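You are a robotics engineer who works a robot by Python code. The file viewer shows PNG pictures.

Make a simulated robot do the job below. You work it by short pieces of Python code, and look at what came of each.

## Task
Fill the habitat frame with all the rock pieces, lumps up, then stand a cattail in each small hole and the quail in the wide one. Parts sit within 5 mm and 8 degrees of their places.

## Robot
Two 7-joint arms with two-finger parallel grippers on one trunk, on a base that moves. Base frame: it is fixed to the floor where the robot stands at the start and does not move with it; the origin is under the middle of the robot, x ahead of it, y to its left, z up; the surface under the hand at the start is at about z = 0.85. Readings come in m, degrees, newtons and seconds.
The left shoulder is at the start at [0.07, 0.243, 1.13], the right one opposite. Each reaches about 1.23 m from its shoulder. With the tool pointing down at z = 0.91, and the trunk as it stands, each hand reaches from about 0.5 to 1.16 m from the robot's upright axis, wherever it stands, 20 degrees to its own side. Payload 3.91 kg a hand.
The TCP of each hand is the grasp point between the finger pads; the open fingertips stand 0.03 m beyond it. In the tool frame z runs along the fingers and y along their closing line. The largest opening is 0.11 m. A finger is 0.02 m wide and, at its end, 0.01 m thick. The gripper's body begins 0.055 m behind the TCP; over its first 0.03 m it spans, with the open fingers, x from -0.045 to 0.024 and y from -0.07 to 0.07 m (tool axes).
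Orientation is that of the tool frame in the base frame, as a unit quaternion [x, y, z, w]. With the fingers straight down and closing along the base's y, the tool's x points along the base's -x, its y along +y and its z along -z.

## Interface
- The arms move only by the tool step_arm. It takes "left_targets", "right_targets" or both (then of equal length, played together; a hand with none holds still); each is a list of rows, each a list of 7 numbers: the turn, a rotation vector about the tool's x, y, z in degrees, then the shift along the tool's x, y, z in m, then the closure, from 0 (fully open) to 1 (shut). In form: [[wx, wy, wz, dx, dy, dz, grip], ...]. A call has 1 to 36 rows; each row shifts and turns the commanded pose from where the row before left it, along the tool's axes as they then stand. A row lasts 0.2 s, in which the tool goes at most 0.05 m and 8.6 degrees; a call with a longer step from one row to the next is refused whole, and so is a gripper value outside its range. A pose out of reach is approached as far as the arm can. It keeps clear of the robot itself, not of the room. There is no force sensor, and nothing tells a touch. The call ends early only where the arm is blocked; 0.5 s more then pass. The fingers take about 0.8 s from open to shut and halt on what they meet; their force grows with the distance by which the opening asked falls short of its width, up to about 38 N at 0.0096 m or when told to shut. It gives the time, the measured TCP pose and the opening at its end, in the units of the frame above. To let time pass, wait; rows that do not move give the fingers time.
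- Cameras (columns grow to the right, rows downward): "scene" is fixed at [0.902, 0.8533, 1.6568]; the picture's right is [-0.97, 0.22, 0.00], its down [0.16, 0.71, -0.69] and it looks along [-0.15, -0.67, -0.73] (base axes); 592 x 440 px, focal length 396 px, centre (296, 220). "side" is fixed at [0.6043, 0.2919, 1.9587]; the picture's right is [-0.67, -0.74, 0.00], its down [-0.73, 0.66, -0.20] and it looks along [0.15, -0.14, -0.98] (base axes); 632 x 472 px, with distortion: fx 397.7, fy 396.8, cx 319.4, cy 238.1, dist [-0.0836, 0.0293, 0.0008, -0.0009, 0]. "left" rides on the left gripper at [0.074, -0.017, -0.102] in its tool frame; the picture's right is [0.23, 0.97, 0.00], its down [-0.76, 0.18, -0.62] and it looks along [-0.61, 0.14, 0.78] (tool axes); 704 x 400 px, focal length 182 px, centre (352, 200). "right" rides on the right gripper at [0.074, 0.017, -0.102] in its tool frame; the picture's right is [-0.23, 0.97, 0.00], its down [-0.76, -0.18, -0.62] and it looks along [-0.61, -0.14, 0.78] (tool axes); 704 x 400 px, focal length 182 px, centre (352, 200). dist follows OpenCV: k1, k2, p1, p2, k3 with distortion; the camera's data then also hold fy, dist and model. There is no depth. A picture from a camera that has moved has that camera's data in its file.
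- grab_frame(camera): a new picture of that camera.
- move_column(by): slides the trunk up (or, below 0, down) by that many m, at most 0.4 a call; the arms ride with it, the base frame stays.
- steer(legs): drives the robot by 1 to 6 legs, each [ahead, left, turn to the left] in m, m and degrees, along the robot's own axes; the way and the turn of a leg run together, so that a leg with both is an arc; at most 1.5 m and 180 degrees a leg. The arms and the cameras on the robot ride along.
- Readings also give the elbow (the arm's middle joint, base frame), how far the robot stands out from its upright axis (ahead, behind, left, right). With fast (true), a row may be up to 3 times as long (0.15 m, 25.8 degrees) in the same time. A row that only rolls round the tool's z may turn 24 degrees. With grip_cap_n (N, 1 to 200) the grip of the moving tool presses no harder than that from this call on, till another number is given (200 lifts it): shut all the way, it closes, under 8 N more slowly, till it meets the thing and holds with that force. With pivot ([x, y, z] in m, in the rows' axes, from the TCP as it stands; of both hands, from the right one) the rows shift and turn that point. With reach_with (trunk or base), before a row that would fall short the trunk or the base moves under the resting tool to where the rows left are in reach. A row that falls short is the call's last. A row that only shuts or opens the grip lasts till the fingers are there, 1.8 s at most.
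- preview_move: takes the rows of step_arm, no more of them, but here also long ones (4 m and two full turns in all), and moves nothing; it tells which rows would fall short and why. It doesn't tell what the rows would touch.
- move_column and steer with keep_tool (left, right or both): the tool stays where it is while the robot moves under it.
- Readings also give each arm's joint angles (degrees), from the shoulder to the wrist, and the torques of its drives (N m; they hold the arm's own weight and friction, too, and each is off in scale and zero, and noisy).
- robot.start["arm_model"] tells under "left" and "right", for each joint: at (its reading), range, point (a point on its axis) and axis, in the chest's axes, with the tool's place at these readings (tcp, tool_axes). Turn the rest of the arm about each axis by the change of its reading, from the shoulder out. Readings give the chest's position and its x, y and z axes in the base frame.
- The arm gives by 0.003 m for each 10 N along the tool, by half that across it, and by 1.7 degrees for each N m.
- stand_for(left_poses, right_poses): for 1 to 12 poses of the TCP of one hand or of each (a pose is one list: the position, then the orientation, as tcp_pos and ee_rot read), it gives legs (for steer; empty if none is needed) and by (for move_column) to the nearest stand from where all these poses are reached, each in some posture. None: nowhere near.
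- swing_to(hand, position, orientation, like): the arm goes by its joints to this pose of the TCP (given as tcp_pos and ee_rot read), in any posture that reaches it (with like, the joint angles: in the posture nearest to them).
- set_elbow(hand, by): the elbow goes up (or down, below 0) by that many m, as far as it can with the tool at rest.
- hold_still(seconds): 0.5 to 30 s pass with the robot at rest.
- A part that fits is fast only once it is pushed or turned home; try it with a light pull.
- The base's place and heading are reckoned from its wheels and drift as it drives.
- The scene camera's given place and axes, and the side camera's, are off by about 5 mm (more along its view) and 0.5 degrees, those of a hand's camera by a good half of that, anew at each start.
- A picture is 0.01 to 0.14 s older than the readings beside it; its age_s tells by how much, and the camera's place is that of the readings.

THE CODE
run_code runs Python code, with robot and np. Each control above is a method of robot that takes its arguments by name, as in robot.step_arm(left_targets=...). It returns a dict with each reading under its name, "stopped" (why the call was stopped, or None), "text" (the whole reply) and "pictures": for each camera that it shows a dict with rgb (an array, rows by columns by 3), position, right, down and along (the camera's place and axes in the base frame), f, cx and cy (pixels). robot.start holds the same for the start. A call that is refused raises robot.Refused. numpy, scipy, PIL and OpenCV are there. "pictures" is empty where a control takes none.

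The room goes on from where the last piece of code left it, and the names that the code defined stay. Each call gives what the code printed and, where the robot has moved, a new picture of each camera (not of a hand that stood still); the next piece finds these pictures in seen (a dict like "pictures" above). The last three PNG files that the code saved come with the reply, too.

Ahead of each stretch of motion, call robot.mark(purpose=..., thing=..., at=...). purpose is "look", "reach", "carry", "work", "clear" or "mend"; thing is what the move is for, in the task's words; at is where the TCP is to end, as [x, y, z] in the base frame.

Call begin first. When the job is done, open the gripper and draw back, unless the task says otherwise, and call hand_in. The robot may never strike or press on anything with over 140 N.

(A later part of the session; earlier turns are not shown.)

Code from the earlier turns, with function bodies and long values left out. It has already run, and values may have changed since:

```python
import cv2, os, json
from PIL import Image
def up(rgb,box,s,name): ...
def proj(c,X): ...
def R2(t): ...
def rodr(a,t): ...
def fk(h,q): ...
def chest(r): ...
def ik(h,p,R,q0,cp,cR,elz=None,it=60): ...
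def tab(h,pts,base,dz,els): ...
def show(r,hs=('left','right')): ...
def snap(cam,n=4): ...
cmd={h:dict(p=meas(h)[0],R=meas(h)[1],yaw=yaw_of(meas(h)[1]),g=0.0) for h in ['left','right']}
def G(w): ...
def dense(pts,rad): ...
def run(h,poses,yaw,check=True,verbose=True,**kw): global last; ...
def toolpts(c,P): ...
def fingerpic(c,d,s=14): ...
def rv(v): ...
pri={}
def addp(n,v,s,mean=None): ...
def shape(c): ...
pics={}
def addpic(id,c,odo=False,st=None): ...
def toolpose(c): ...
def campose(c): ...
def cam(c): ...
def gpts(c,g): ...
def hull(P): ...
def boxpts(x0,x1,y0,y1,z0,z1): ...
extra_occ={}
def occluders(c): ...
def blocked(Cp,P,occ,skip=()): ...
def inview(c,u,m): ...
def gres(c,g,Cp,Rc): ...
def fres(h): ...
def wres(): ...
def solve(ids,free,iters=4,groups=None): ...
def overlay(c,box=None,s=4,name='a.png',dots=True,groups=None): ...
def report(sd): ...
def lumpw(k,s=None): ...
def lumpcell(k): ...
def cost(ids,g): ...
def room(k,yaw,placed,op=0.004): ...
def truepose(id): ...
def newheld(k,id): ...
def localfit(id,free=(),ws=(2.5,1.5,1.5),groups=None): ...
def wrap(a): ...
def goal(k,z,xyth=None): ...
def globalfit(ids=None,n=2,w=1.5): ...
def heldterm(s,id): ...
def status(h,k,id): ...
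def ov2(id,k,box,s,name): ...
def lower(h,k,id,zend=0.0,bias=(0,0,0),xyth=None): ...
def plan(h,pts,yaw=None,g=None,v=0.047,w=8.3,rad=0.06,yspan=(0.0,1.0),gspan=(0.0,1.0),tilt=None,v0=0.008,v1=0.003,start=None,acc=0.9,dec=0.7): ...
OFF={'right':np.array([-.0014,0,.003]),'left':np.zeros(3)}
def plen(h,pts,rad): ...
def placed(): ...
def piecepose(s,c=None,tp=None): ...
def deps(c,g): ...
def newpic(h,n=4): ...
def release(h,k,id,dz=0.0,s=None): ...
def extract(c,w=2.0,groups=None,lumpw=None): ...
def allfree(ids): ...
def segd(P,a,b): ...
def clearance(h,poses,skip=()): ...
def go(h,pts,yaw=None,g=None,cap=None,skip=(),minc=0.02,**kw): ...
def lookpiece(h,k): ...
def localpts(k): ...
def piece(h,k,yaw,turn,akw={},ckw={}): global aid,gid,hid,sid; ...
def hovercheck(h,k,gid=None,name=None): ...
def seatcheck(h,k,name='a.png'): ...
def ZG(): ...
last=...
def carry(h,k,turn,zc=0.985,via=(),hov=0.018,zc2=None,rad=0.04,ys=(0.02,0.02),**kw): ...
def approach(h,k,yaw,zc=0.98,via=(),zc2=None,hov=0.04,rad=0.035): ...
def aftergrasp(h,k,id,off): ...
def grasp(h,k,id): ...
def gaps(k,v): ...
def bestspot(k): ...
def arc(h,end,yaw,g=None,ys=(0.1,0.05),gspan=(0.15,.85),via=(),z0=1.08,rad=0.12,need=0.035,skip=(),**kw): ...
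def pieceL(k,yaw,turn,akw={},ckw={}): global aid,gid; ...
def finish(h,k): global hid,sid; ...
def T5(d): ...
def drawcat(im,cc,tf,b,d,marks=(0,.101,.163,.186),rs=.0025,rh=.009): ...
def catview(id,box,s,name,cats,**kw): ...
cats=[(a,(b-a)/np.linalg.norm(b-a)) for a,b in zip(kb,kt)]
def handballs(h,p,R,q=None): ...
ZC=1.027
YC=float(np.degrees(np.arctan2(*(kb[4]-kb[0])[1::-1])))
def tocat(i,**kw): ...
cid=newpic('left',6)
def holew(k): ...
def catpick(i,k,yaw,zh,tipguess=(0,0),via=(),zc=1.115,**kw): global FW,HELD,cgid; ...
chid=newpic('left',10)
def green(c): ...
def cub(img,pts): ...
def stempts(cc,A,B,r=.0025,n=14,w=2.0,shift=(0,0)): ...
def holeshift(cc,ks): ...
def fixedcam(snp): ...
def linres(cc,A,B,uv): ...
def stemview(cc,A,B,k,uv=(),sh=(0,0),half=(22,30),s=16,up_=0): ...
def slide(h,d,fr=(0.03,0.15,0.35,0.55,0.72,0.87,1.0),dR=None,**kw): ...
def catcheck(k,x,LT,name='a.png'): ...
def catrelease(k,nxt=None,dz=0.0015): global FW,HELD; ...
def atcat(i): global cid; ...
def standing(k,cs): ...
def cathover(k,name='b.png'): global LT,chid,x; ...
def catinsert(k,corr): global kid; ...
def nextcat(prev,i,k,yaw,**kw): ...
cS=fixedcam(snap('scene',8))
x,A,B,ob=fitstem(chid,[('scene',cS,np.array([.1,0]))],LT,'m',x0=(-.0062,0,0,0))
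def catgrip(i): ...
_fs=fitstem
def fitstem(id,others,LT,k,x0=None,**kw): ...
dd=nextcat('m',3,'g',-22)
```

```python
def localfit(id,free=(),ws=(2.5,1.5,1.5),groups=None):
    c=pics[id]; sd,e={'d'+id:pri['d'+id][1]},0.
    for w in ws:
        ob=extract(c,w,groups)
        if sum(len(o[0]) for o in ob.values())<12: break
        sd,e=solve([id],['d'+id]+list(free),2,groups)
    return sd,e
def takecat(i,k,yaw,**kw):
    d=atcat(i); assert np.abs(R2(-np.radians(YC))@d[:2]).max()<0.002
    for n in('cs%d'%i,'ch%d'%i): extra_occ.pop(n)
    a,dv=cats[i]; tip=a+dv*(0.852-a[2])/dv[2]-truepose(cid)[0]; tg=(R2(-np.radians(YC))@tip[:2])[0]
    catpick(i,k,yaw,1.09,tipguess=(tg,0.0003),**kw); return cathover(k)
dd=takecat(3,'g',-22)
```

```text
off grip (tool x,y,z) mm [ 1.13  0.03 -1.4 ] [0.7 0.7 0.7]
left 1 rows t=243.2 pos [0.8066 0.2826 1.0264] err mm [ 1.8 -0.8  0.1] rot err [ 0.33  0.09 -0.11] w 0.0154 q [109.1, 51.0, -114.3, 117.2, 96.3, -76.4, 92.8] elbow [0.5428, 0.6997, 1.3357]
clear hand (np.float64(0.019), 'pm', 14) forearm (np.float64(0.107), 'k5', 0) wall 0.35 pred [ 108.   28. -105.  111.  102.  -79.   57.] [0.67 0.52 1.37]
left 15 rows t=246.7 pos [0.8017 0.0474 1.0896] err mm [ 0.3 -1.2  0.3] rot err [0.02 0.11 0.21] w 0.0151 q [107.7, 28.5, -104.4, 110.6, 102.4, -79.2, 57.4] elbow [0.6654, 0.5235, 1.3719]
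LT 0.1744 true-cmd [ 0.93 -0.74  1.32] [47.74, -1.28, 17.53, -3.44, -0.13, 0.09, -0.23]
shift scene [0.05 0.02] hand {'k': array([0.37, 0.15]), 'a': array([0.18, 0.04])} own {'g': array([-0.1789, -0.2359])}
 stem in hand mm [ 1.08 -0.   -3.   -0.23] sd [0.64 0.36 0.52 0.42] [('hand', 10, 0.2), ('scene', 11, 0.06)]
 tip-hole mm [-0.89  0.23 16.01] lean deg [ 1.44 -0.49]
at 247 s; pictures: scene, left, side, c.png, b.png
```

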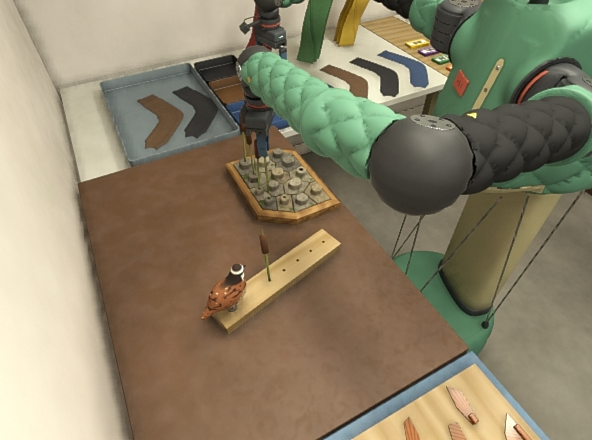

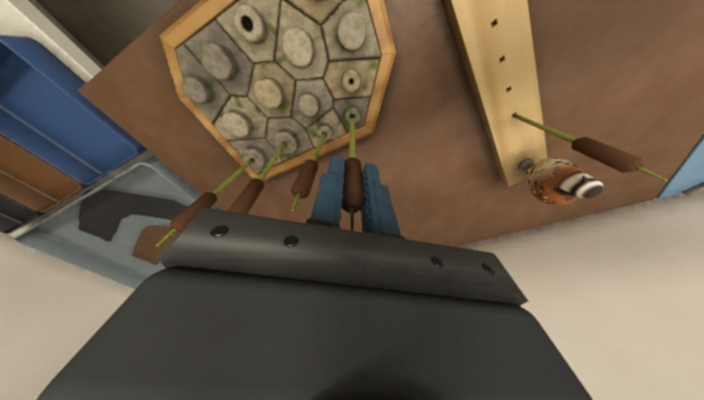

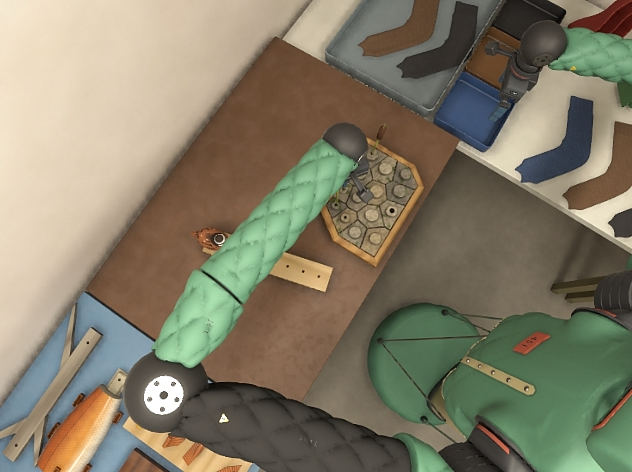

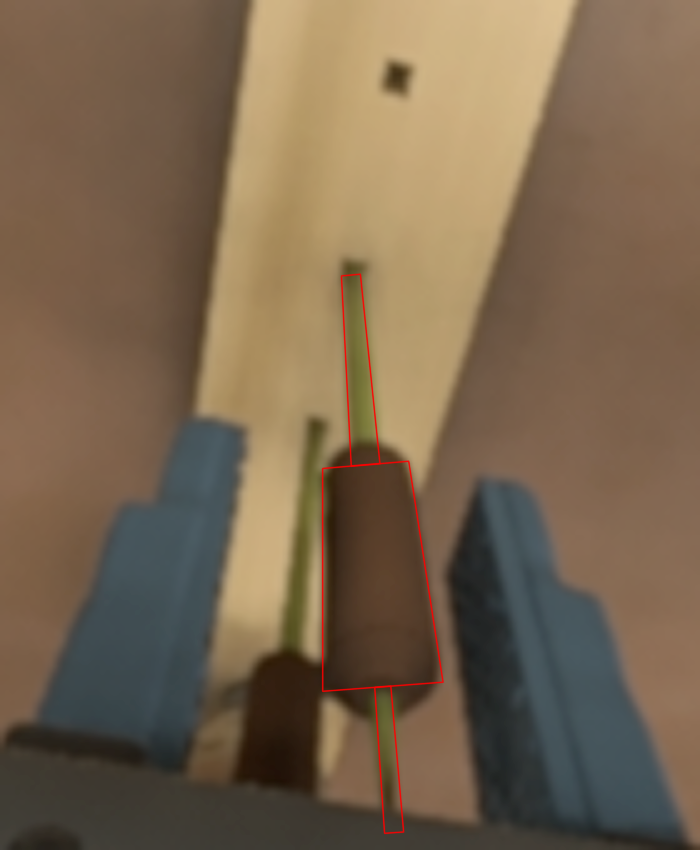

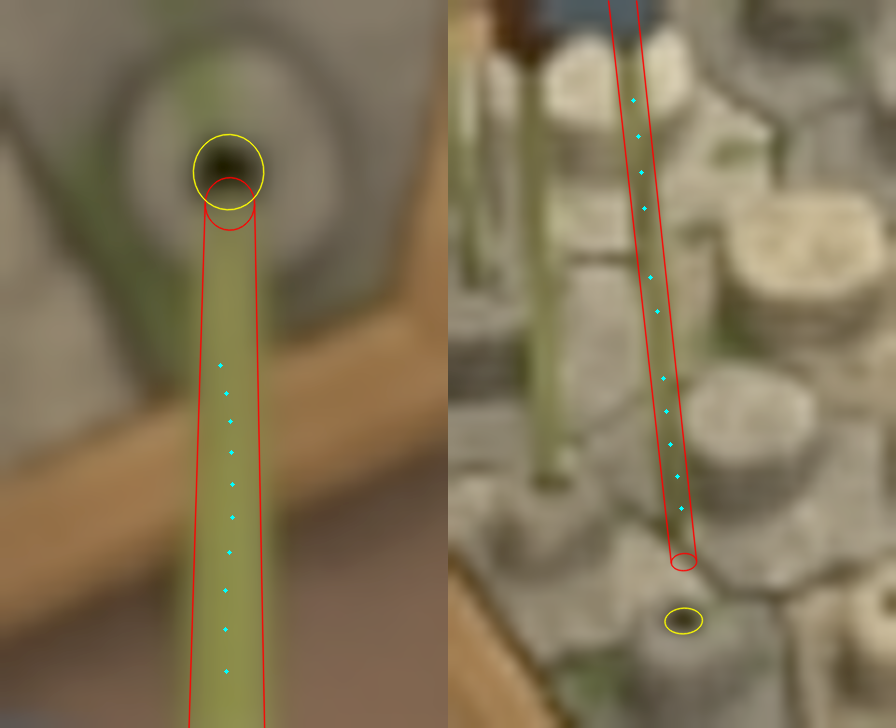

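```python
x[3]=0.0003
catinsert('g',(0.0008,-0.0007))
```

```text
left 6 rows t=248.1 pos [0.802  0.0494 1.0657] err mm [-0.2  1.5  1.1] rot err [-0.07  0.25  0.21] w 0.0151 q [106.5, 28.3, -105.7, 110.8, 100.8, -77.6, 57.7] elbow [0.6665, 0.5279, 1.3591]
l90 tcp [0.8028 0.0487 1.0662] true-cmd [0.59 0.79 1.61] tip-hole [-0.58  1.26 -8.36] [48.4, -1.37, 17.77, -3.17, -0.15, -0.03, -0.26]
 head ends moved px -0.11 0.53
 shortfall mm 0.29 picture shift [0.59 0.11] diff 0.021
left 4 rows t=249.2 pos [0.8022 0.0485 1.0526] err mm [0.  0.6 3.1] rot err [-0.07  0.25  0.21] w 0.0151 q [105.5, 28.1, -106.1, 110.8, 99.8, -77.0, 58.0] elbow [0.6703, 0.5264, 1.3521]
l91 tcp [0.8027 0.0481 1.0529] true-cmd [0.57 0.25 3.37] tip-hole [ -0.61   0.83 -21.7 ] [45.84, -1.75, 17.13, -1.73, -0.2, 0.0, -0.11]
 head ends moved px -0.1 0.26
 tip z 0.8784579877816875 shortfall 2.05
at 249 s; pictures: scene, left, side, a.png
```

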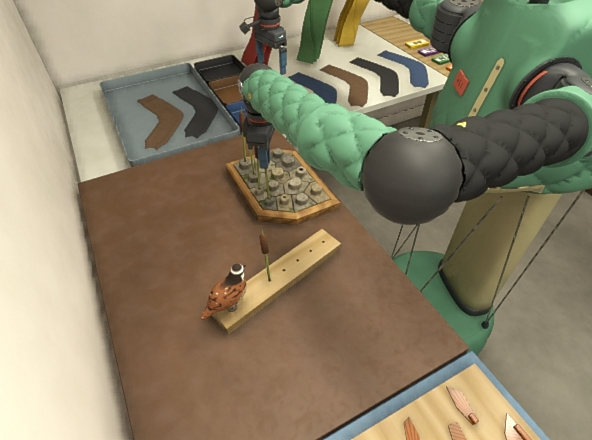

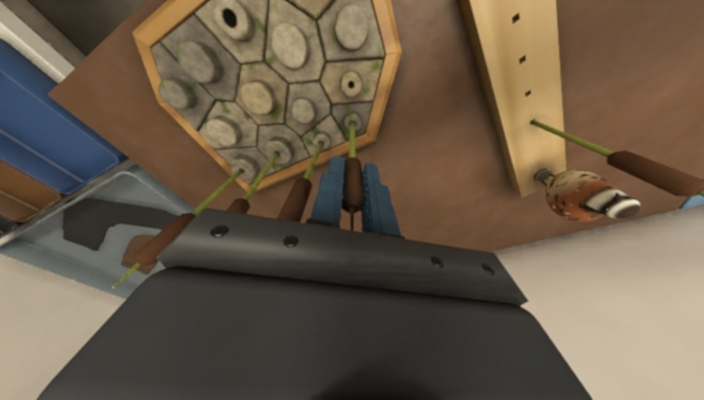

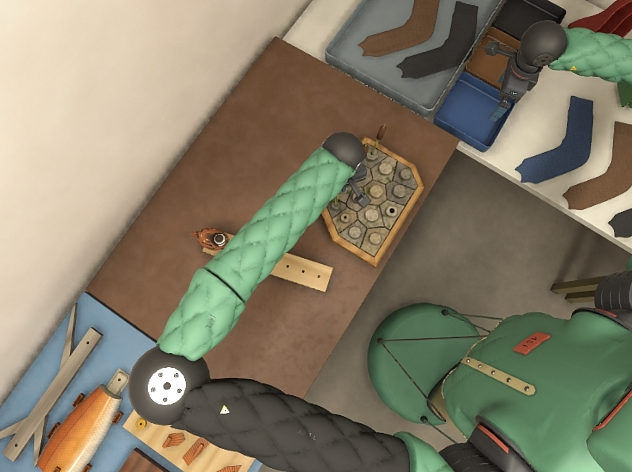

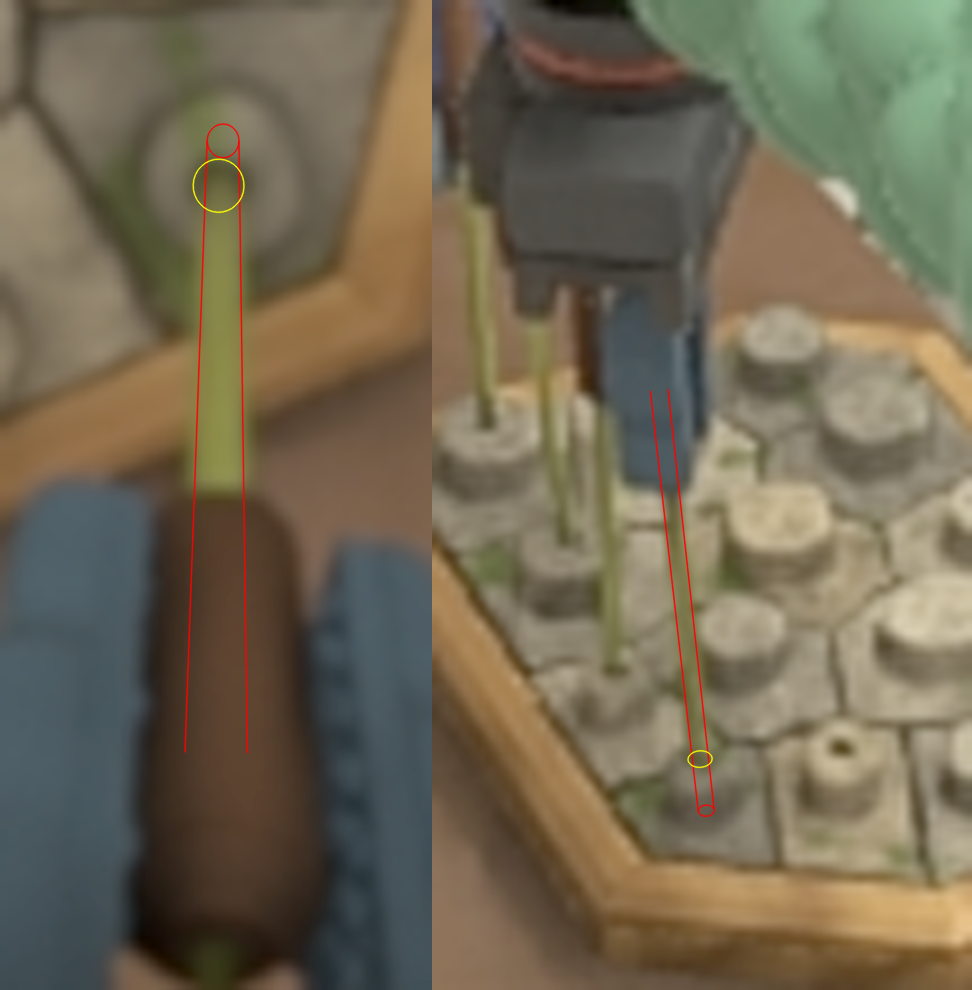

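```python
catrelease('g'); tocat(4,z1=1.17,z=1.145,rad=.045,skip=('pg',),yspan=(0.28,0.8))
dd=takecat(4,'a',-5)
```

```text
clear hand (np.float64(0.012), 'pm', 0) forearm (np.float64(0.111), 'pm', 0) wall 0.306 pred [ 108.   51. -114.  112.   97.  -77.   87.] [0.55 0.7  1.33]
Traceback (most recent call last):
  File "code68", line 2, in <module>
    catrelease('g'); tocat(4,z1=1.17,z=1.145,rad=.045,skip=('pg',),yspan=(0.28,0.8))
                     ~~~~~^^^^^^^^^^^^^^^^^^^^^^^^^^^^^^^^^^^^^^^^^^^^^^^^^^^^^^^^^^
  File "code53", line 17, in tocat
    go('left',pts,YC,G(0.036),rad=rad,skip=kw.pop('skip',()) +('k%d'%(i+1),),minc=0.012,**kw)
    ~~^^^^^^^^^^^^^^^^^^^^^^^^^^^^^^^^^^^^^^^^^^^^^^^^^^^^^^^^^^^^^^^^^^^^^^^^^^^^^^^^^^^^^^^
  File "code34", line 21, in go
    assert cl[0][0]>minc and cl[1][0]>0.02 and cl[2]>0.012,'too close'
           ^^^^^^^^^^^^^^^^^^^^^^^^^^^^^^^^^^^^^^^^^^^^^^^
AssertionError: too close
at 250 s; pictures: scene, left, side
```

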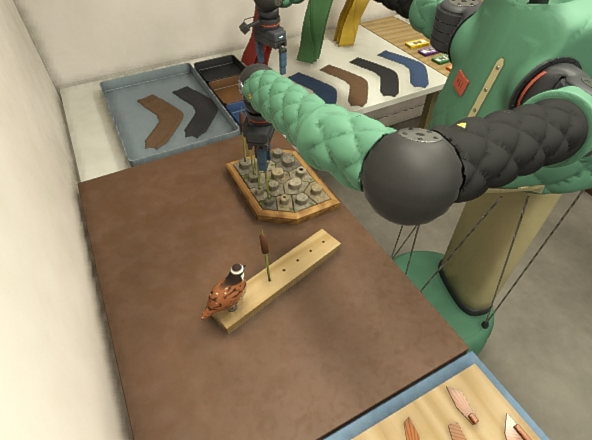

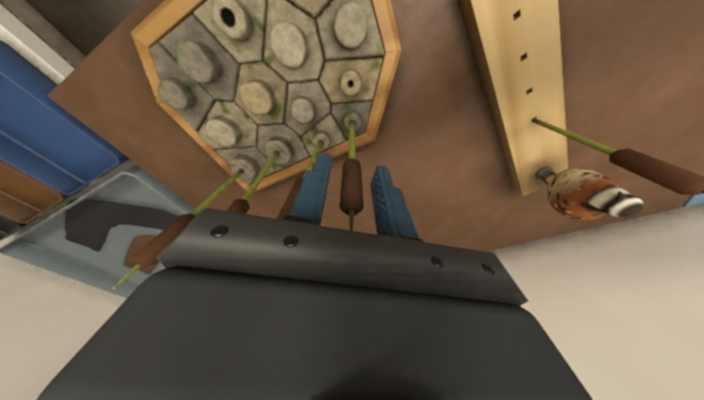

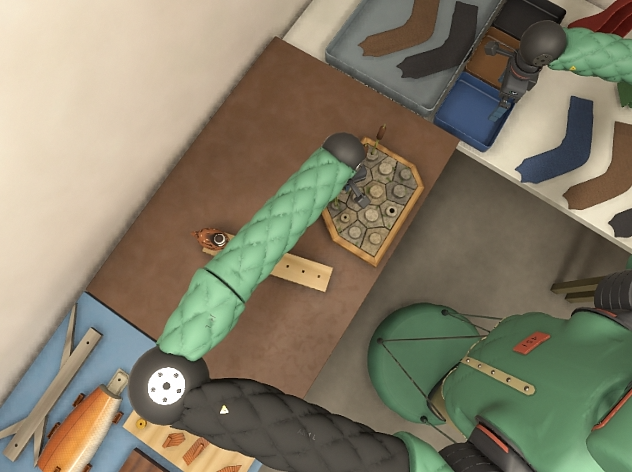

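```python
def tocat(i,**kw):
    tgt=catgrip(i); robot.mark(purpose='reach',thing='cattail',at=[float(v) for v in tgt])
    c=cmd['left']; e=tgt-OFF['left']; z=kw.pop('z',1.135); pts=[np.r_[c['p'][:2],kw.pop('z1',z)],np.r_[e[:2],z],e]; rad=kw.pop('rad',.05)
    go('left',pts,YC,G(0.036),rad=rad,skip=kw.pop('skip',()) +('k%d'%(i+1),),minc=0.009,**kw)
tocat(4,z1=1.17,z=1.145,rad=.045,skip=('pg',),yspan=(0.28,0.8))
dd=takecat(4,'a',-5)
```

```text
clear hand (np.float64(0.012), 'pm', 0) forearm (np.float64(0.111), 'pm', 0) wall 0.306 pred [ 108.   51. -114.  112.   97.  -77.   87.] [0.55 0.7  1.33]
left 16 rows t=253.4 pos [0.8444 0.306  1.0262] err mm [ 0.   0.  -0.1] rot err [-0.06  0.22  0.14] w 0.0362 q [108.5, 50.9, -114.3, 111.9, 97.0, -76.6, 87.7] elbow [0.5461, 0.7015, 1.3321]
off grip (tool x,y,z) mm [ 0.3   0.29 -1.1 ] [0.7 0.7 0.7]
left 1 rows t=254.8 pos [0.8436 0.3072 1.0265] err mm [-0.8  1.2  0.2] rot err [-0.03  0.11  0.03] w 0.0156 q [108.4, 51.0, -114.2, 112.1, 96.8, -76.6, 87.8] elbow [0.544, 0.7005, 1.3292]
clear hand (np.float64(0.02), 'pg', 10) forearm (np.float64(0.135), 'pg', 13) wall 0.306 pred [ 109.   29. -106.  116.  102.  -77.   78.] [0.66 0.54 1.38]
left 14 rows t=257.9 pos [0.7569 0.0536 1.0892] err mm [-0.6 -0.8 -0.1] rot err [ 0.01  0.34 -0.16] w 0.0155 q [109.7, 29.8, -105.7, 116.5, 102.9, -77.5, 78.0] elbow [0.651, 0.5404, 1.3851]
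LT 0.1752 true-cmd [ 0.5  -0.04  1.58] [46.97, -2.02, 17.56, -3.37, -0.14, 0.2, -0.16]
shift scene [0.09 0.02] hand {'k': array([0.17, 0.17])} own {'a': array([ 0.0606, -0.684 ])}
 stem in hand mm [ 1.84  0.25 -1.6  -0.15] sd [0.76 0.31 0.48 0.23] [('hand', 14, 0.05), ('scene', 14, 0.12)]
 tip-hole mm [-0.78  0.41 15.12] lean deg [1.45 0.04]
 stem in hand mm [ 2.25  0.32 -1.8  -0.19] sd [0.64 0.3  0.43 0.23] [('hand', 14, 0.05), ('scene', 14, 0.13)]
 tip-hole mm [-0.98  0.4  15.12] lean deg [1.66 0.06]
at 258 s; pictures: scene, left, side, c.png, b.png
```

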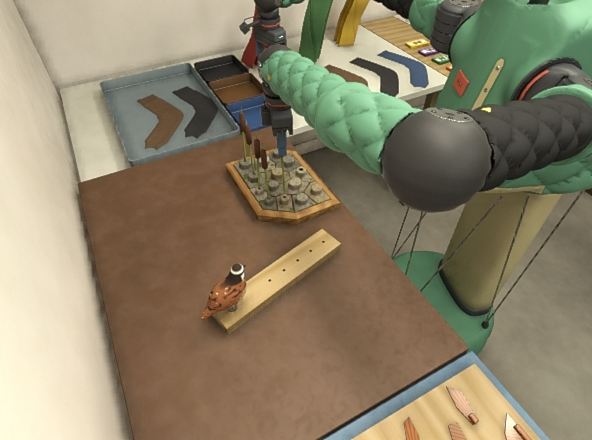

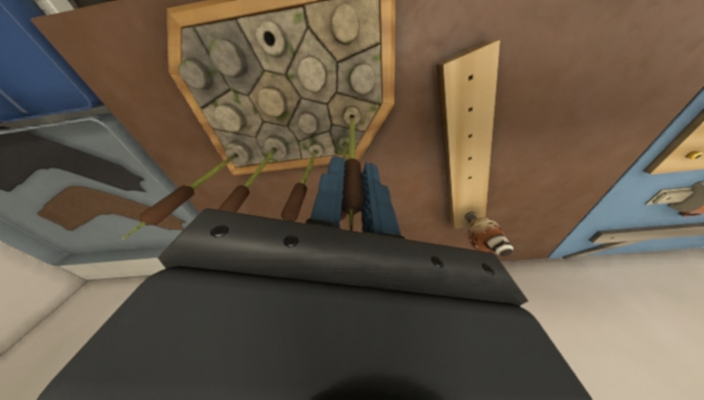

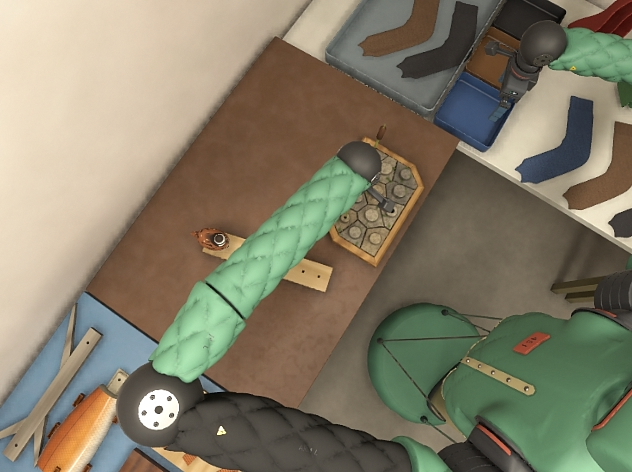

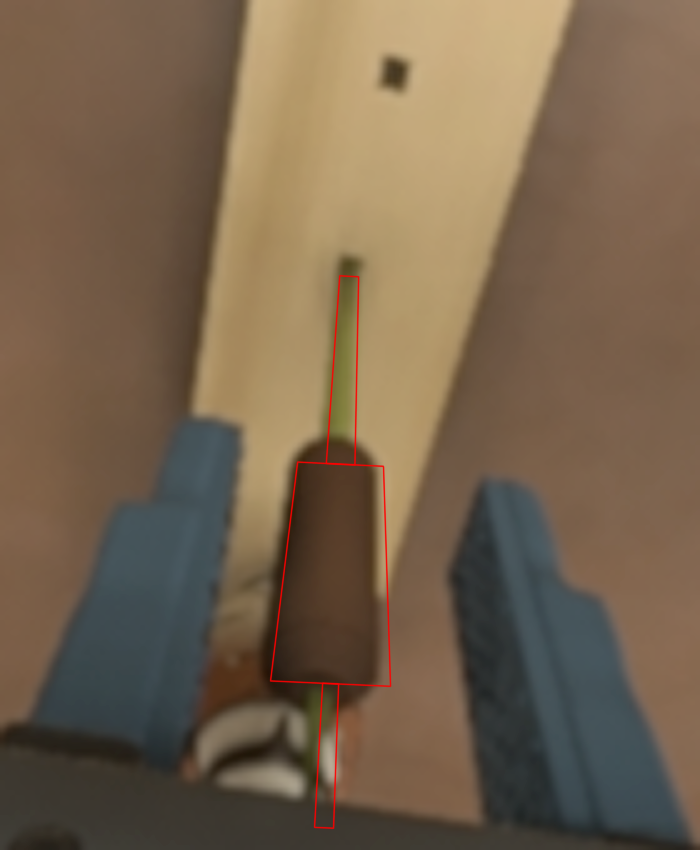

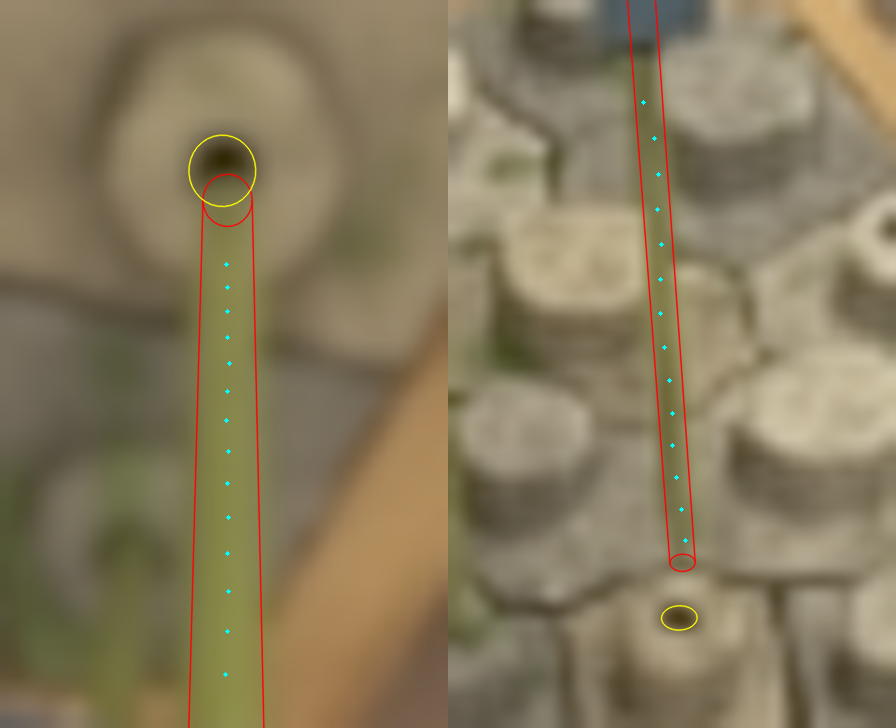

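```python
import inspect
print(cmd['left']['p'], cmd['left']['yaw'])
catinsert('a',(0.0009,-0.0005))
```

```text
[0.7575 0.0544 1.0893] -5
left 6 rows t=259.4 pos [0.7583 0.0544 1.066 ] err mm [-0.1  0.5  0.9] rot err [ 0.01  0.34 -0.16] w 0.0155 q [108.0, 29.6, -106.6, 116.6, 100.8, -76.4, 78.4] elbow [0.6565, 0.54, 1.3703]
l95 tcp [0.759  0.0542 1.0659] true-cmd [0.57 0.31 0.77] tip-hole [ 0.11  0.21 -9.89] [47.95, -1.36, 17.7, -2.48, -0.11, -0.05, -0.14]
 head ends moved px -0.14 -0.01
 shortfall mm -0.8 picture shift [0.64 0.27] diff 0.035
left 4 rows t=260.5 pos [0.7586 0.0555 1.0538] err mm [0.2 1.6 2.7] rot err [-0.1   0.23 -0.16] w 0.0155 q [107.2, 29.6, -107.0, 116.8, 99.6, -75.7, 78.7] elbow [0.6596, 0.5386, 1.3627]
l96 tcp [0.7585 0.0546 1.0539] true-cmd [0.03 0.69 2.76] tip-hole [ -0.31   0.27 -21.9 ] [43.96, -2.18, 15.83, -2.5, -0.17, -0.01, -0.2]
 head ends moved px -0.11 -0.03
 tip z 0.8786882414933325 shortfall 1.19
at 261 s; pictures: scene, left, side, a.png
```

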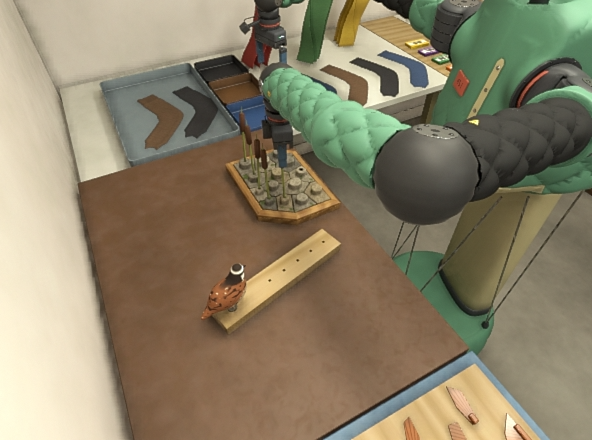

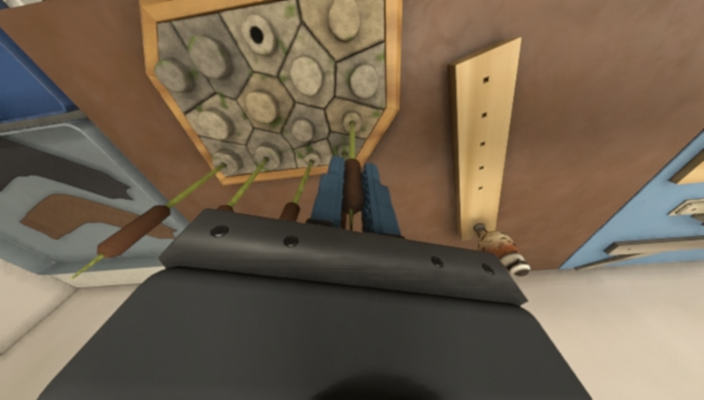

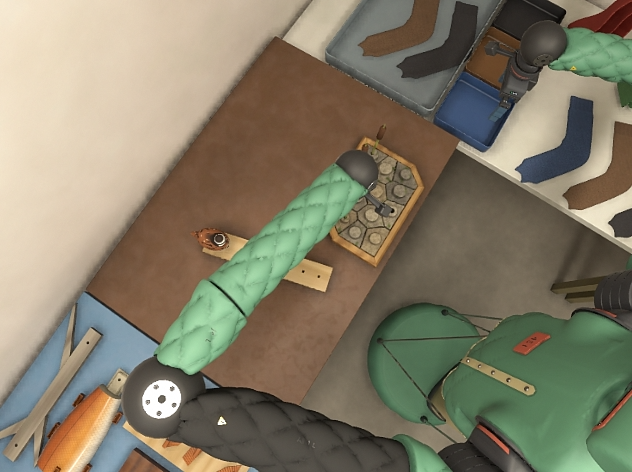

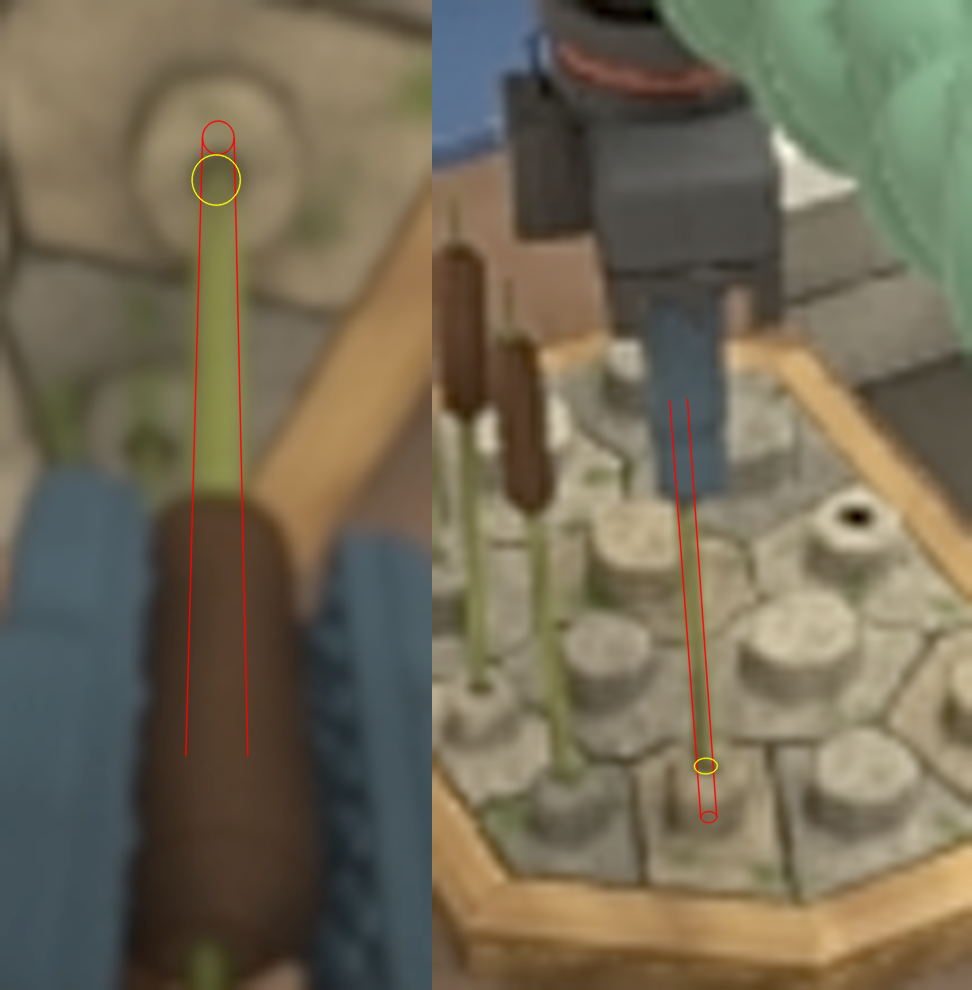

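```python
cS=fixedcam(snap('scene',12)); cD=fixedcam(snap('side',12))
print(cS.keys())
Q0=np.array([0.945,0.362,0.935])
def qtile(cc,ctr=Q0,half=0.095,size=460,lab=''):
    uv=np.ravel(proj(cc,ctr)); d=np.linalg.norm(cc['position']-ctr); u2=np.ravel(proj(cc,ctr+half*np.array(cc['right']))); r=max(8,np.linalg.norm(u2-uv))
    s=size/(2*r); M=np.array([[s,0,size/2-s*uv[0]+ (s-1)/2],[0,s,size/2-s*uv[1]+(s-1)/2]])
    im=cv2.warpAffine(np.ascontiguousarray(cc['rgb']).astype(np.uint8),M,(size,size),flags=cv2.INTER_CUBIC)
    cv2.putText(im,lab+' s%.1f'%s,(4,16),0,.5,(255,255,0),1); return im,(uv,s)
for k in pics:
    if k[0] in 'lr':
        cc=cam(pics[k]); d=Q0-cc['position']
        if d@np.array(cc['along'])>0.05:
            uv=np.ravel(proj(cc,Q0))
            if 0<uv[0]<704 and 0<uv[1]<400: print(k,uv.round(0),round(np.linalg.norm(d),3),np.round(cc['position'],2),end=' | ')
Image.fromarray(np.hstack([qtile(cS,size=640,lab='scene')[0],qtile(cD,size=640,lab='side')[0]])).save('a.png')
```

```text
dict_keys(['position', 'right', 'down', 'along', 'f', 'cx', 'cy', 'age_s', 'rgb', 'name', 'Rc'])
l0 [289. 202.] 0.498 [0.62 0.45 1.3 ] | r0 [555. 185.] 0.735 [ 0.55 -0.11  1.34] | l1 [276. 137.] 0.529 [0.74 0.52 1.4 ] | r1 [519. 134.] 0.703 [ 0.68 -0.05  1.44] | r13 [442. 350.] 0.519 [ 0.65 -0.05  1.03] | r14 [443. 359.] 0.515 [ 0.65 -0.05  1.02] | r27 [524. 338.] 0.578 [ 0.78 -0.18  1.04] | r28 [530. 354.] 0.572 [ 0.78 -0.18  1.02] | r35 [624. 319.] 0.573 [ 0.71 -0.15  1.04] | r36 [639. 337.] 0.569 [ 0.71 -0.15  1.02] | r41 [ 43. 125.] 0.211 [1.03 0.2  1.04] | l49 [257. 198.] 0.475 [0.61 0.35 1.27] | l50 [187. 303.] 0.356 [0.6  0.35 1.04] | l51 [160. 342.] 0.346 [0.61 0.35 1.  ] | l54 [297. 301.] 0.28 [0.7  0.44 1.04] | l55 [290. 338.] 0.268 [0.7  0.44 1.  ] | l62 [503. 270.]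 0.255 [0.9  0.59 1.04] | l63 [536. 310.] 0.242 [0.9  0.59 1.  ] | l64 [316. 346.] 0.466 [ 0.68 -0.    1.04] | l65 [312. 360.] 0.461 [ 0.68 -0.    1.02] | l68 [291. 339.] 0.444 [ 0.74 -0.02  1.04] | l69 [287. 355.] 0.439 [ 0.74 -0.02  1.01] | l70 [320. 279.] 0.413 [0.64 0.17 1.13] | l71 [320. 279.] 0.412 [0.64 0.17 1.13] | l72 [459. 278.] 0.623 [ 0.79 -0.18  1.19] | l73 [465. 289.] 0.609 [ 0.79 -0.18  1.16] | l74 [466. 292.] 0.607 [ 0.79 -0.18  1.15] | l75 [467. 293.] 0.606 [ 0.79 -0.18  1.15] | l76 [323. 267.] 0.373 [0.68 0.19 1.13] | l77 [323. 267.] 0.373 [0.67 0.19 1.12] | l78 [541. 231.] 0.547 [ 0.76 -0.08  1.19] | l79 [551. 240.] 0.536 [ 0.76 -0.08  1.16] | l80 [557. 245.] 0.531 [ 0.76 -0.08  1.15] | l81 [325. 253.] 0.336 [0.71 0.21 1.12] | l82 [325. 254.] 0.335 [0.71 0.21 1.13] | l83 [510. 228.] 0.496 [ 0.75 -0.02  1.19] | l84 [518. 237.] 0.485 [ 0.75 -0.02  1.17] | l85 [523. 242.] 0.478 [ 0.75 -0.02  1.15] | l86 [329. 238.] 0.299 [0.75 0.23 1.12] | l87 [329. 238.] 0.299 [0.75 0.23 1.12] | l88 [329. 238.] 0.299 [0.75 0.23 1.12] | l89 [552. 183.] 0.45 [0.73 0.06 1.19] | l90 [565. 192.] 0.436 [0.73 0.06 1.16] | l91 [574. 197.] 0.43 [0.73 0.06 1.15] | l92 [333. 219.] 0.266 [0.79 0.26 1.12] | l93 [333. 217.] 0.266 [0.79 0.26 1.13] | l94 [483. 236.] 0.483 [0.69 0.04 1.19] | l95 [491. 246.] 0.47 [0.69 0.04 1.16] | l96 [494. 251.] 0.464 [0.69 0.04 1.15] |
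at 261 s; pictures: a.png
```

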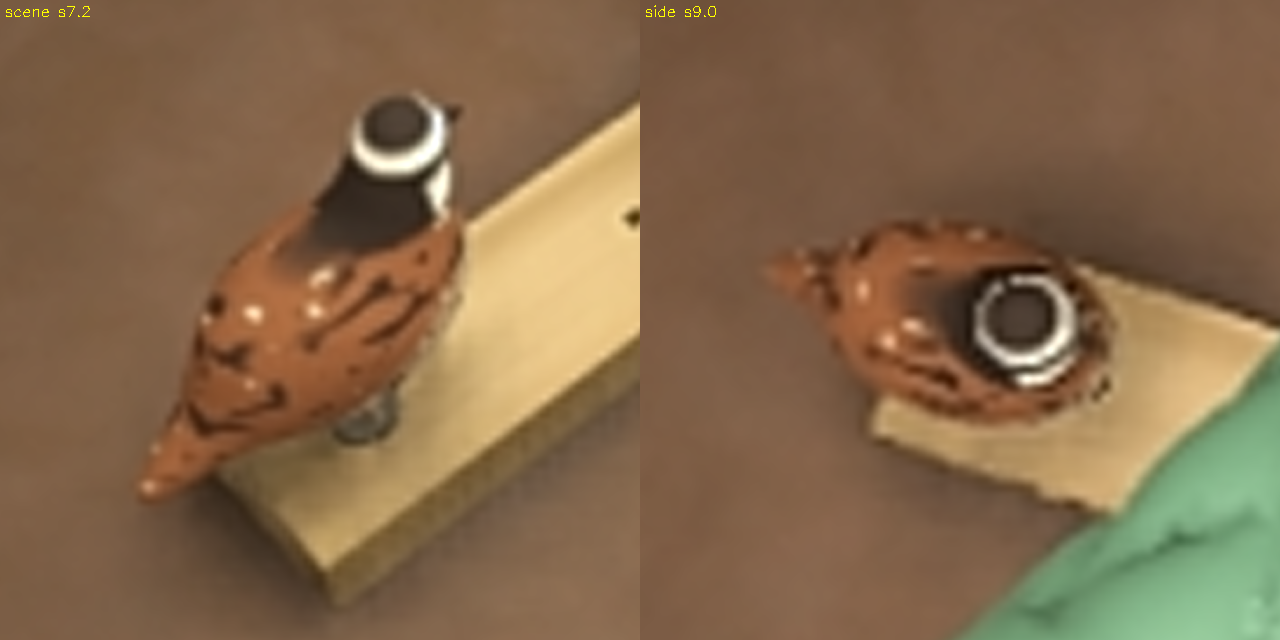

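```python
ks=['r41','l63','l55','l51','l92','l86','l69','l91','l96','l62','l54','l65']
T=[qtile(cam(pics[k]),size=400,lab=k,half=0.1)[0] for k in ks]
Image.fromarray(np.vstack([np.hstack(T[0:3]),np.hstack(T[3:6])])).save('a.png')
Image.fromarray(np.vstack([np.hstack(T[6:9]),np.hstack(T[9:12])])).save('b.png')
```

```text
at 261 s; pictures: a.png, b.png
```

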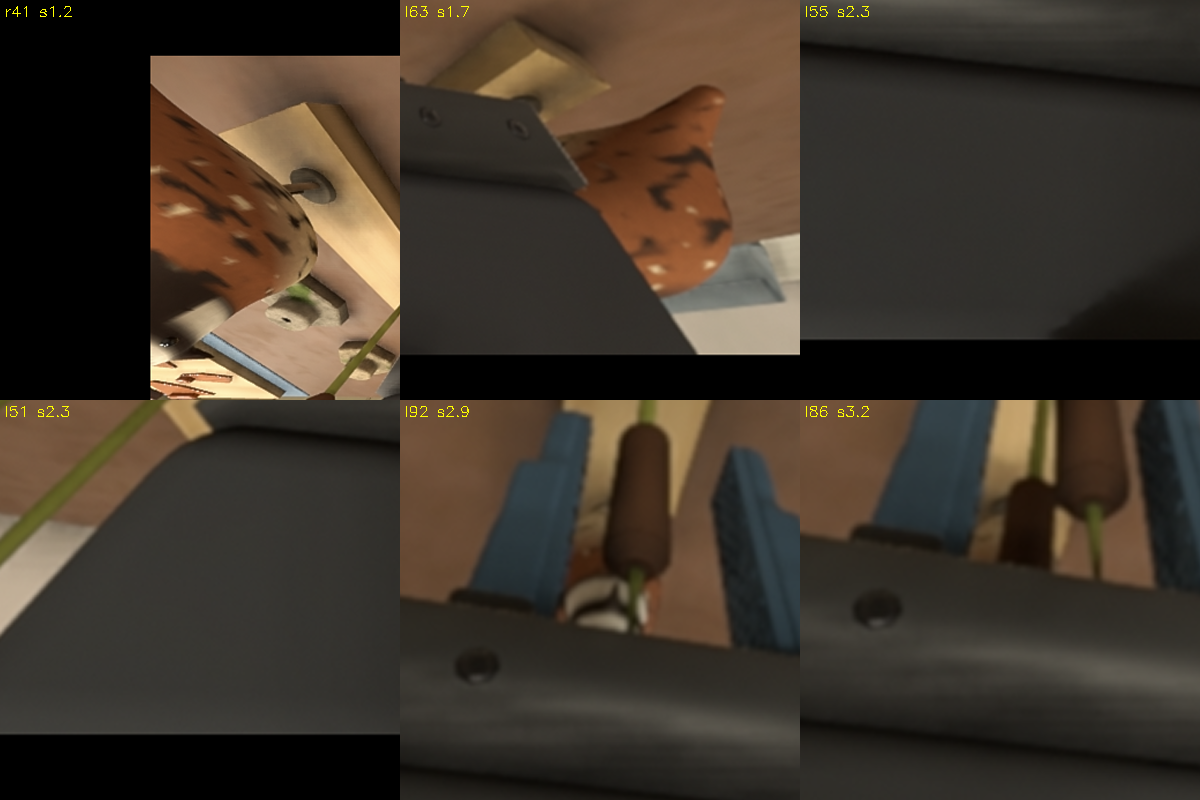

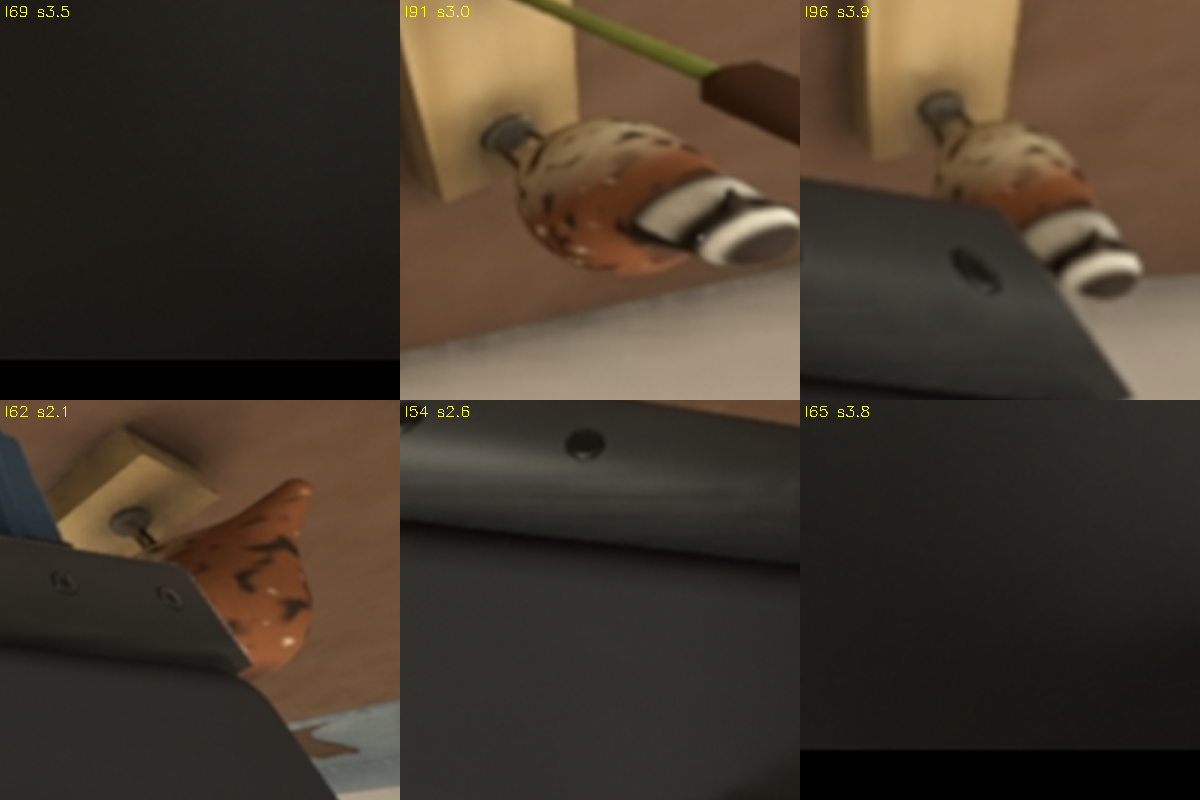

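```python
def vcam(cc,ctr,half=0.1,size=480,upv=(0,0,1.)):
    a=ctr-cc['position']; d=np.linalg.norm(a); a=a/d; r=np.cross(a,upv); r/=np.linalg.norm(r); dn=np.cross(a,r)
    u=(np.arange(size)+.5-size/2)/(size/2)*half; U,V=np.meshgrid(u,u); X=ctr+U[...,None]*r+V[...,None]*dn
    uv=proj(cc,X.reshape(-1,3)).reshape(size,size,2).astype(np.float32)-.5
    im=cv2.remap(np.ascontiguousarray(cc['rgb']).astype(np.uint8),uv[...,0],uv[...,1],cv2.INTER_CUBIC)
    return dict(im=im,p=cc['position'],a=a,r=r,dn=dn,f=d*size/2/half,size=size,ctr=ctr)
def vproj(v,X):
    D=np.atleast_2d(X)-v['p']; z=D@v['a']; return np.c_[D@v['r']/z,D@v['dn']/z]*v['f']+v['size']/2
def vray(v,uv):
    d=v['a']+v['r']*(uv[0]-v['size']/2)/v['f']+v['dn']*(uv[1]-v['size']/2)/v['f']; return d/np.linalg.norm(d)
def vtri(vs,uvs):
    A=np.zeros((3,3));b=np.zeros(3)
    for v,uv in zip(vs,uvs):
        d=vray(v,uv); M=np.eye(3)-np.outer(d,d); A+=M; b+=M@v['p']
    X=np.linalg.solve(A,b); return X,[np.round(vproj(v,X)[0]-uv,1) for v,uv in zip(vs,uvs)]
VQ={k:vcam(cam(pics[k]),Q0) for k in ['r41','l63','l62','l91','l96','l85','l80','l89','r36','r28','l0','l49']}
VQ['S']=vcam(cS,Q0); VQ['D']=vcam(cD,Q0,upv=(.868,.4965,0))
def lab(im,t): im=im.copy(); cv2.putText(im,t,(4,16),0,.5,(255,255,0),1); return im
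def sheet(ks,n,name,V=None,fn=None):
    V=VQ if V is None else V; T=[lab(V[k]['im'] if fn is None else fn(V[k]),k) for k in ks]
    Image.fromarray(np.vstack([np.hstack(T[i:i+n]) for i in range(0,len(T),n)])).save(name)
sheet(['r41','l62','l91','S','D','l63'],3,'a.png'); sheet(['l85','l80','r36','r28','l0','l49'],3,'b.png')
```

```text
at 261 s; pictures: a.png, b.png
```

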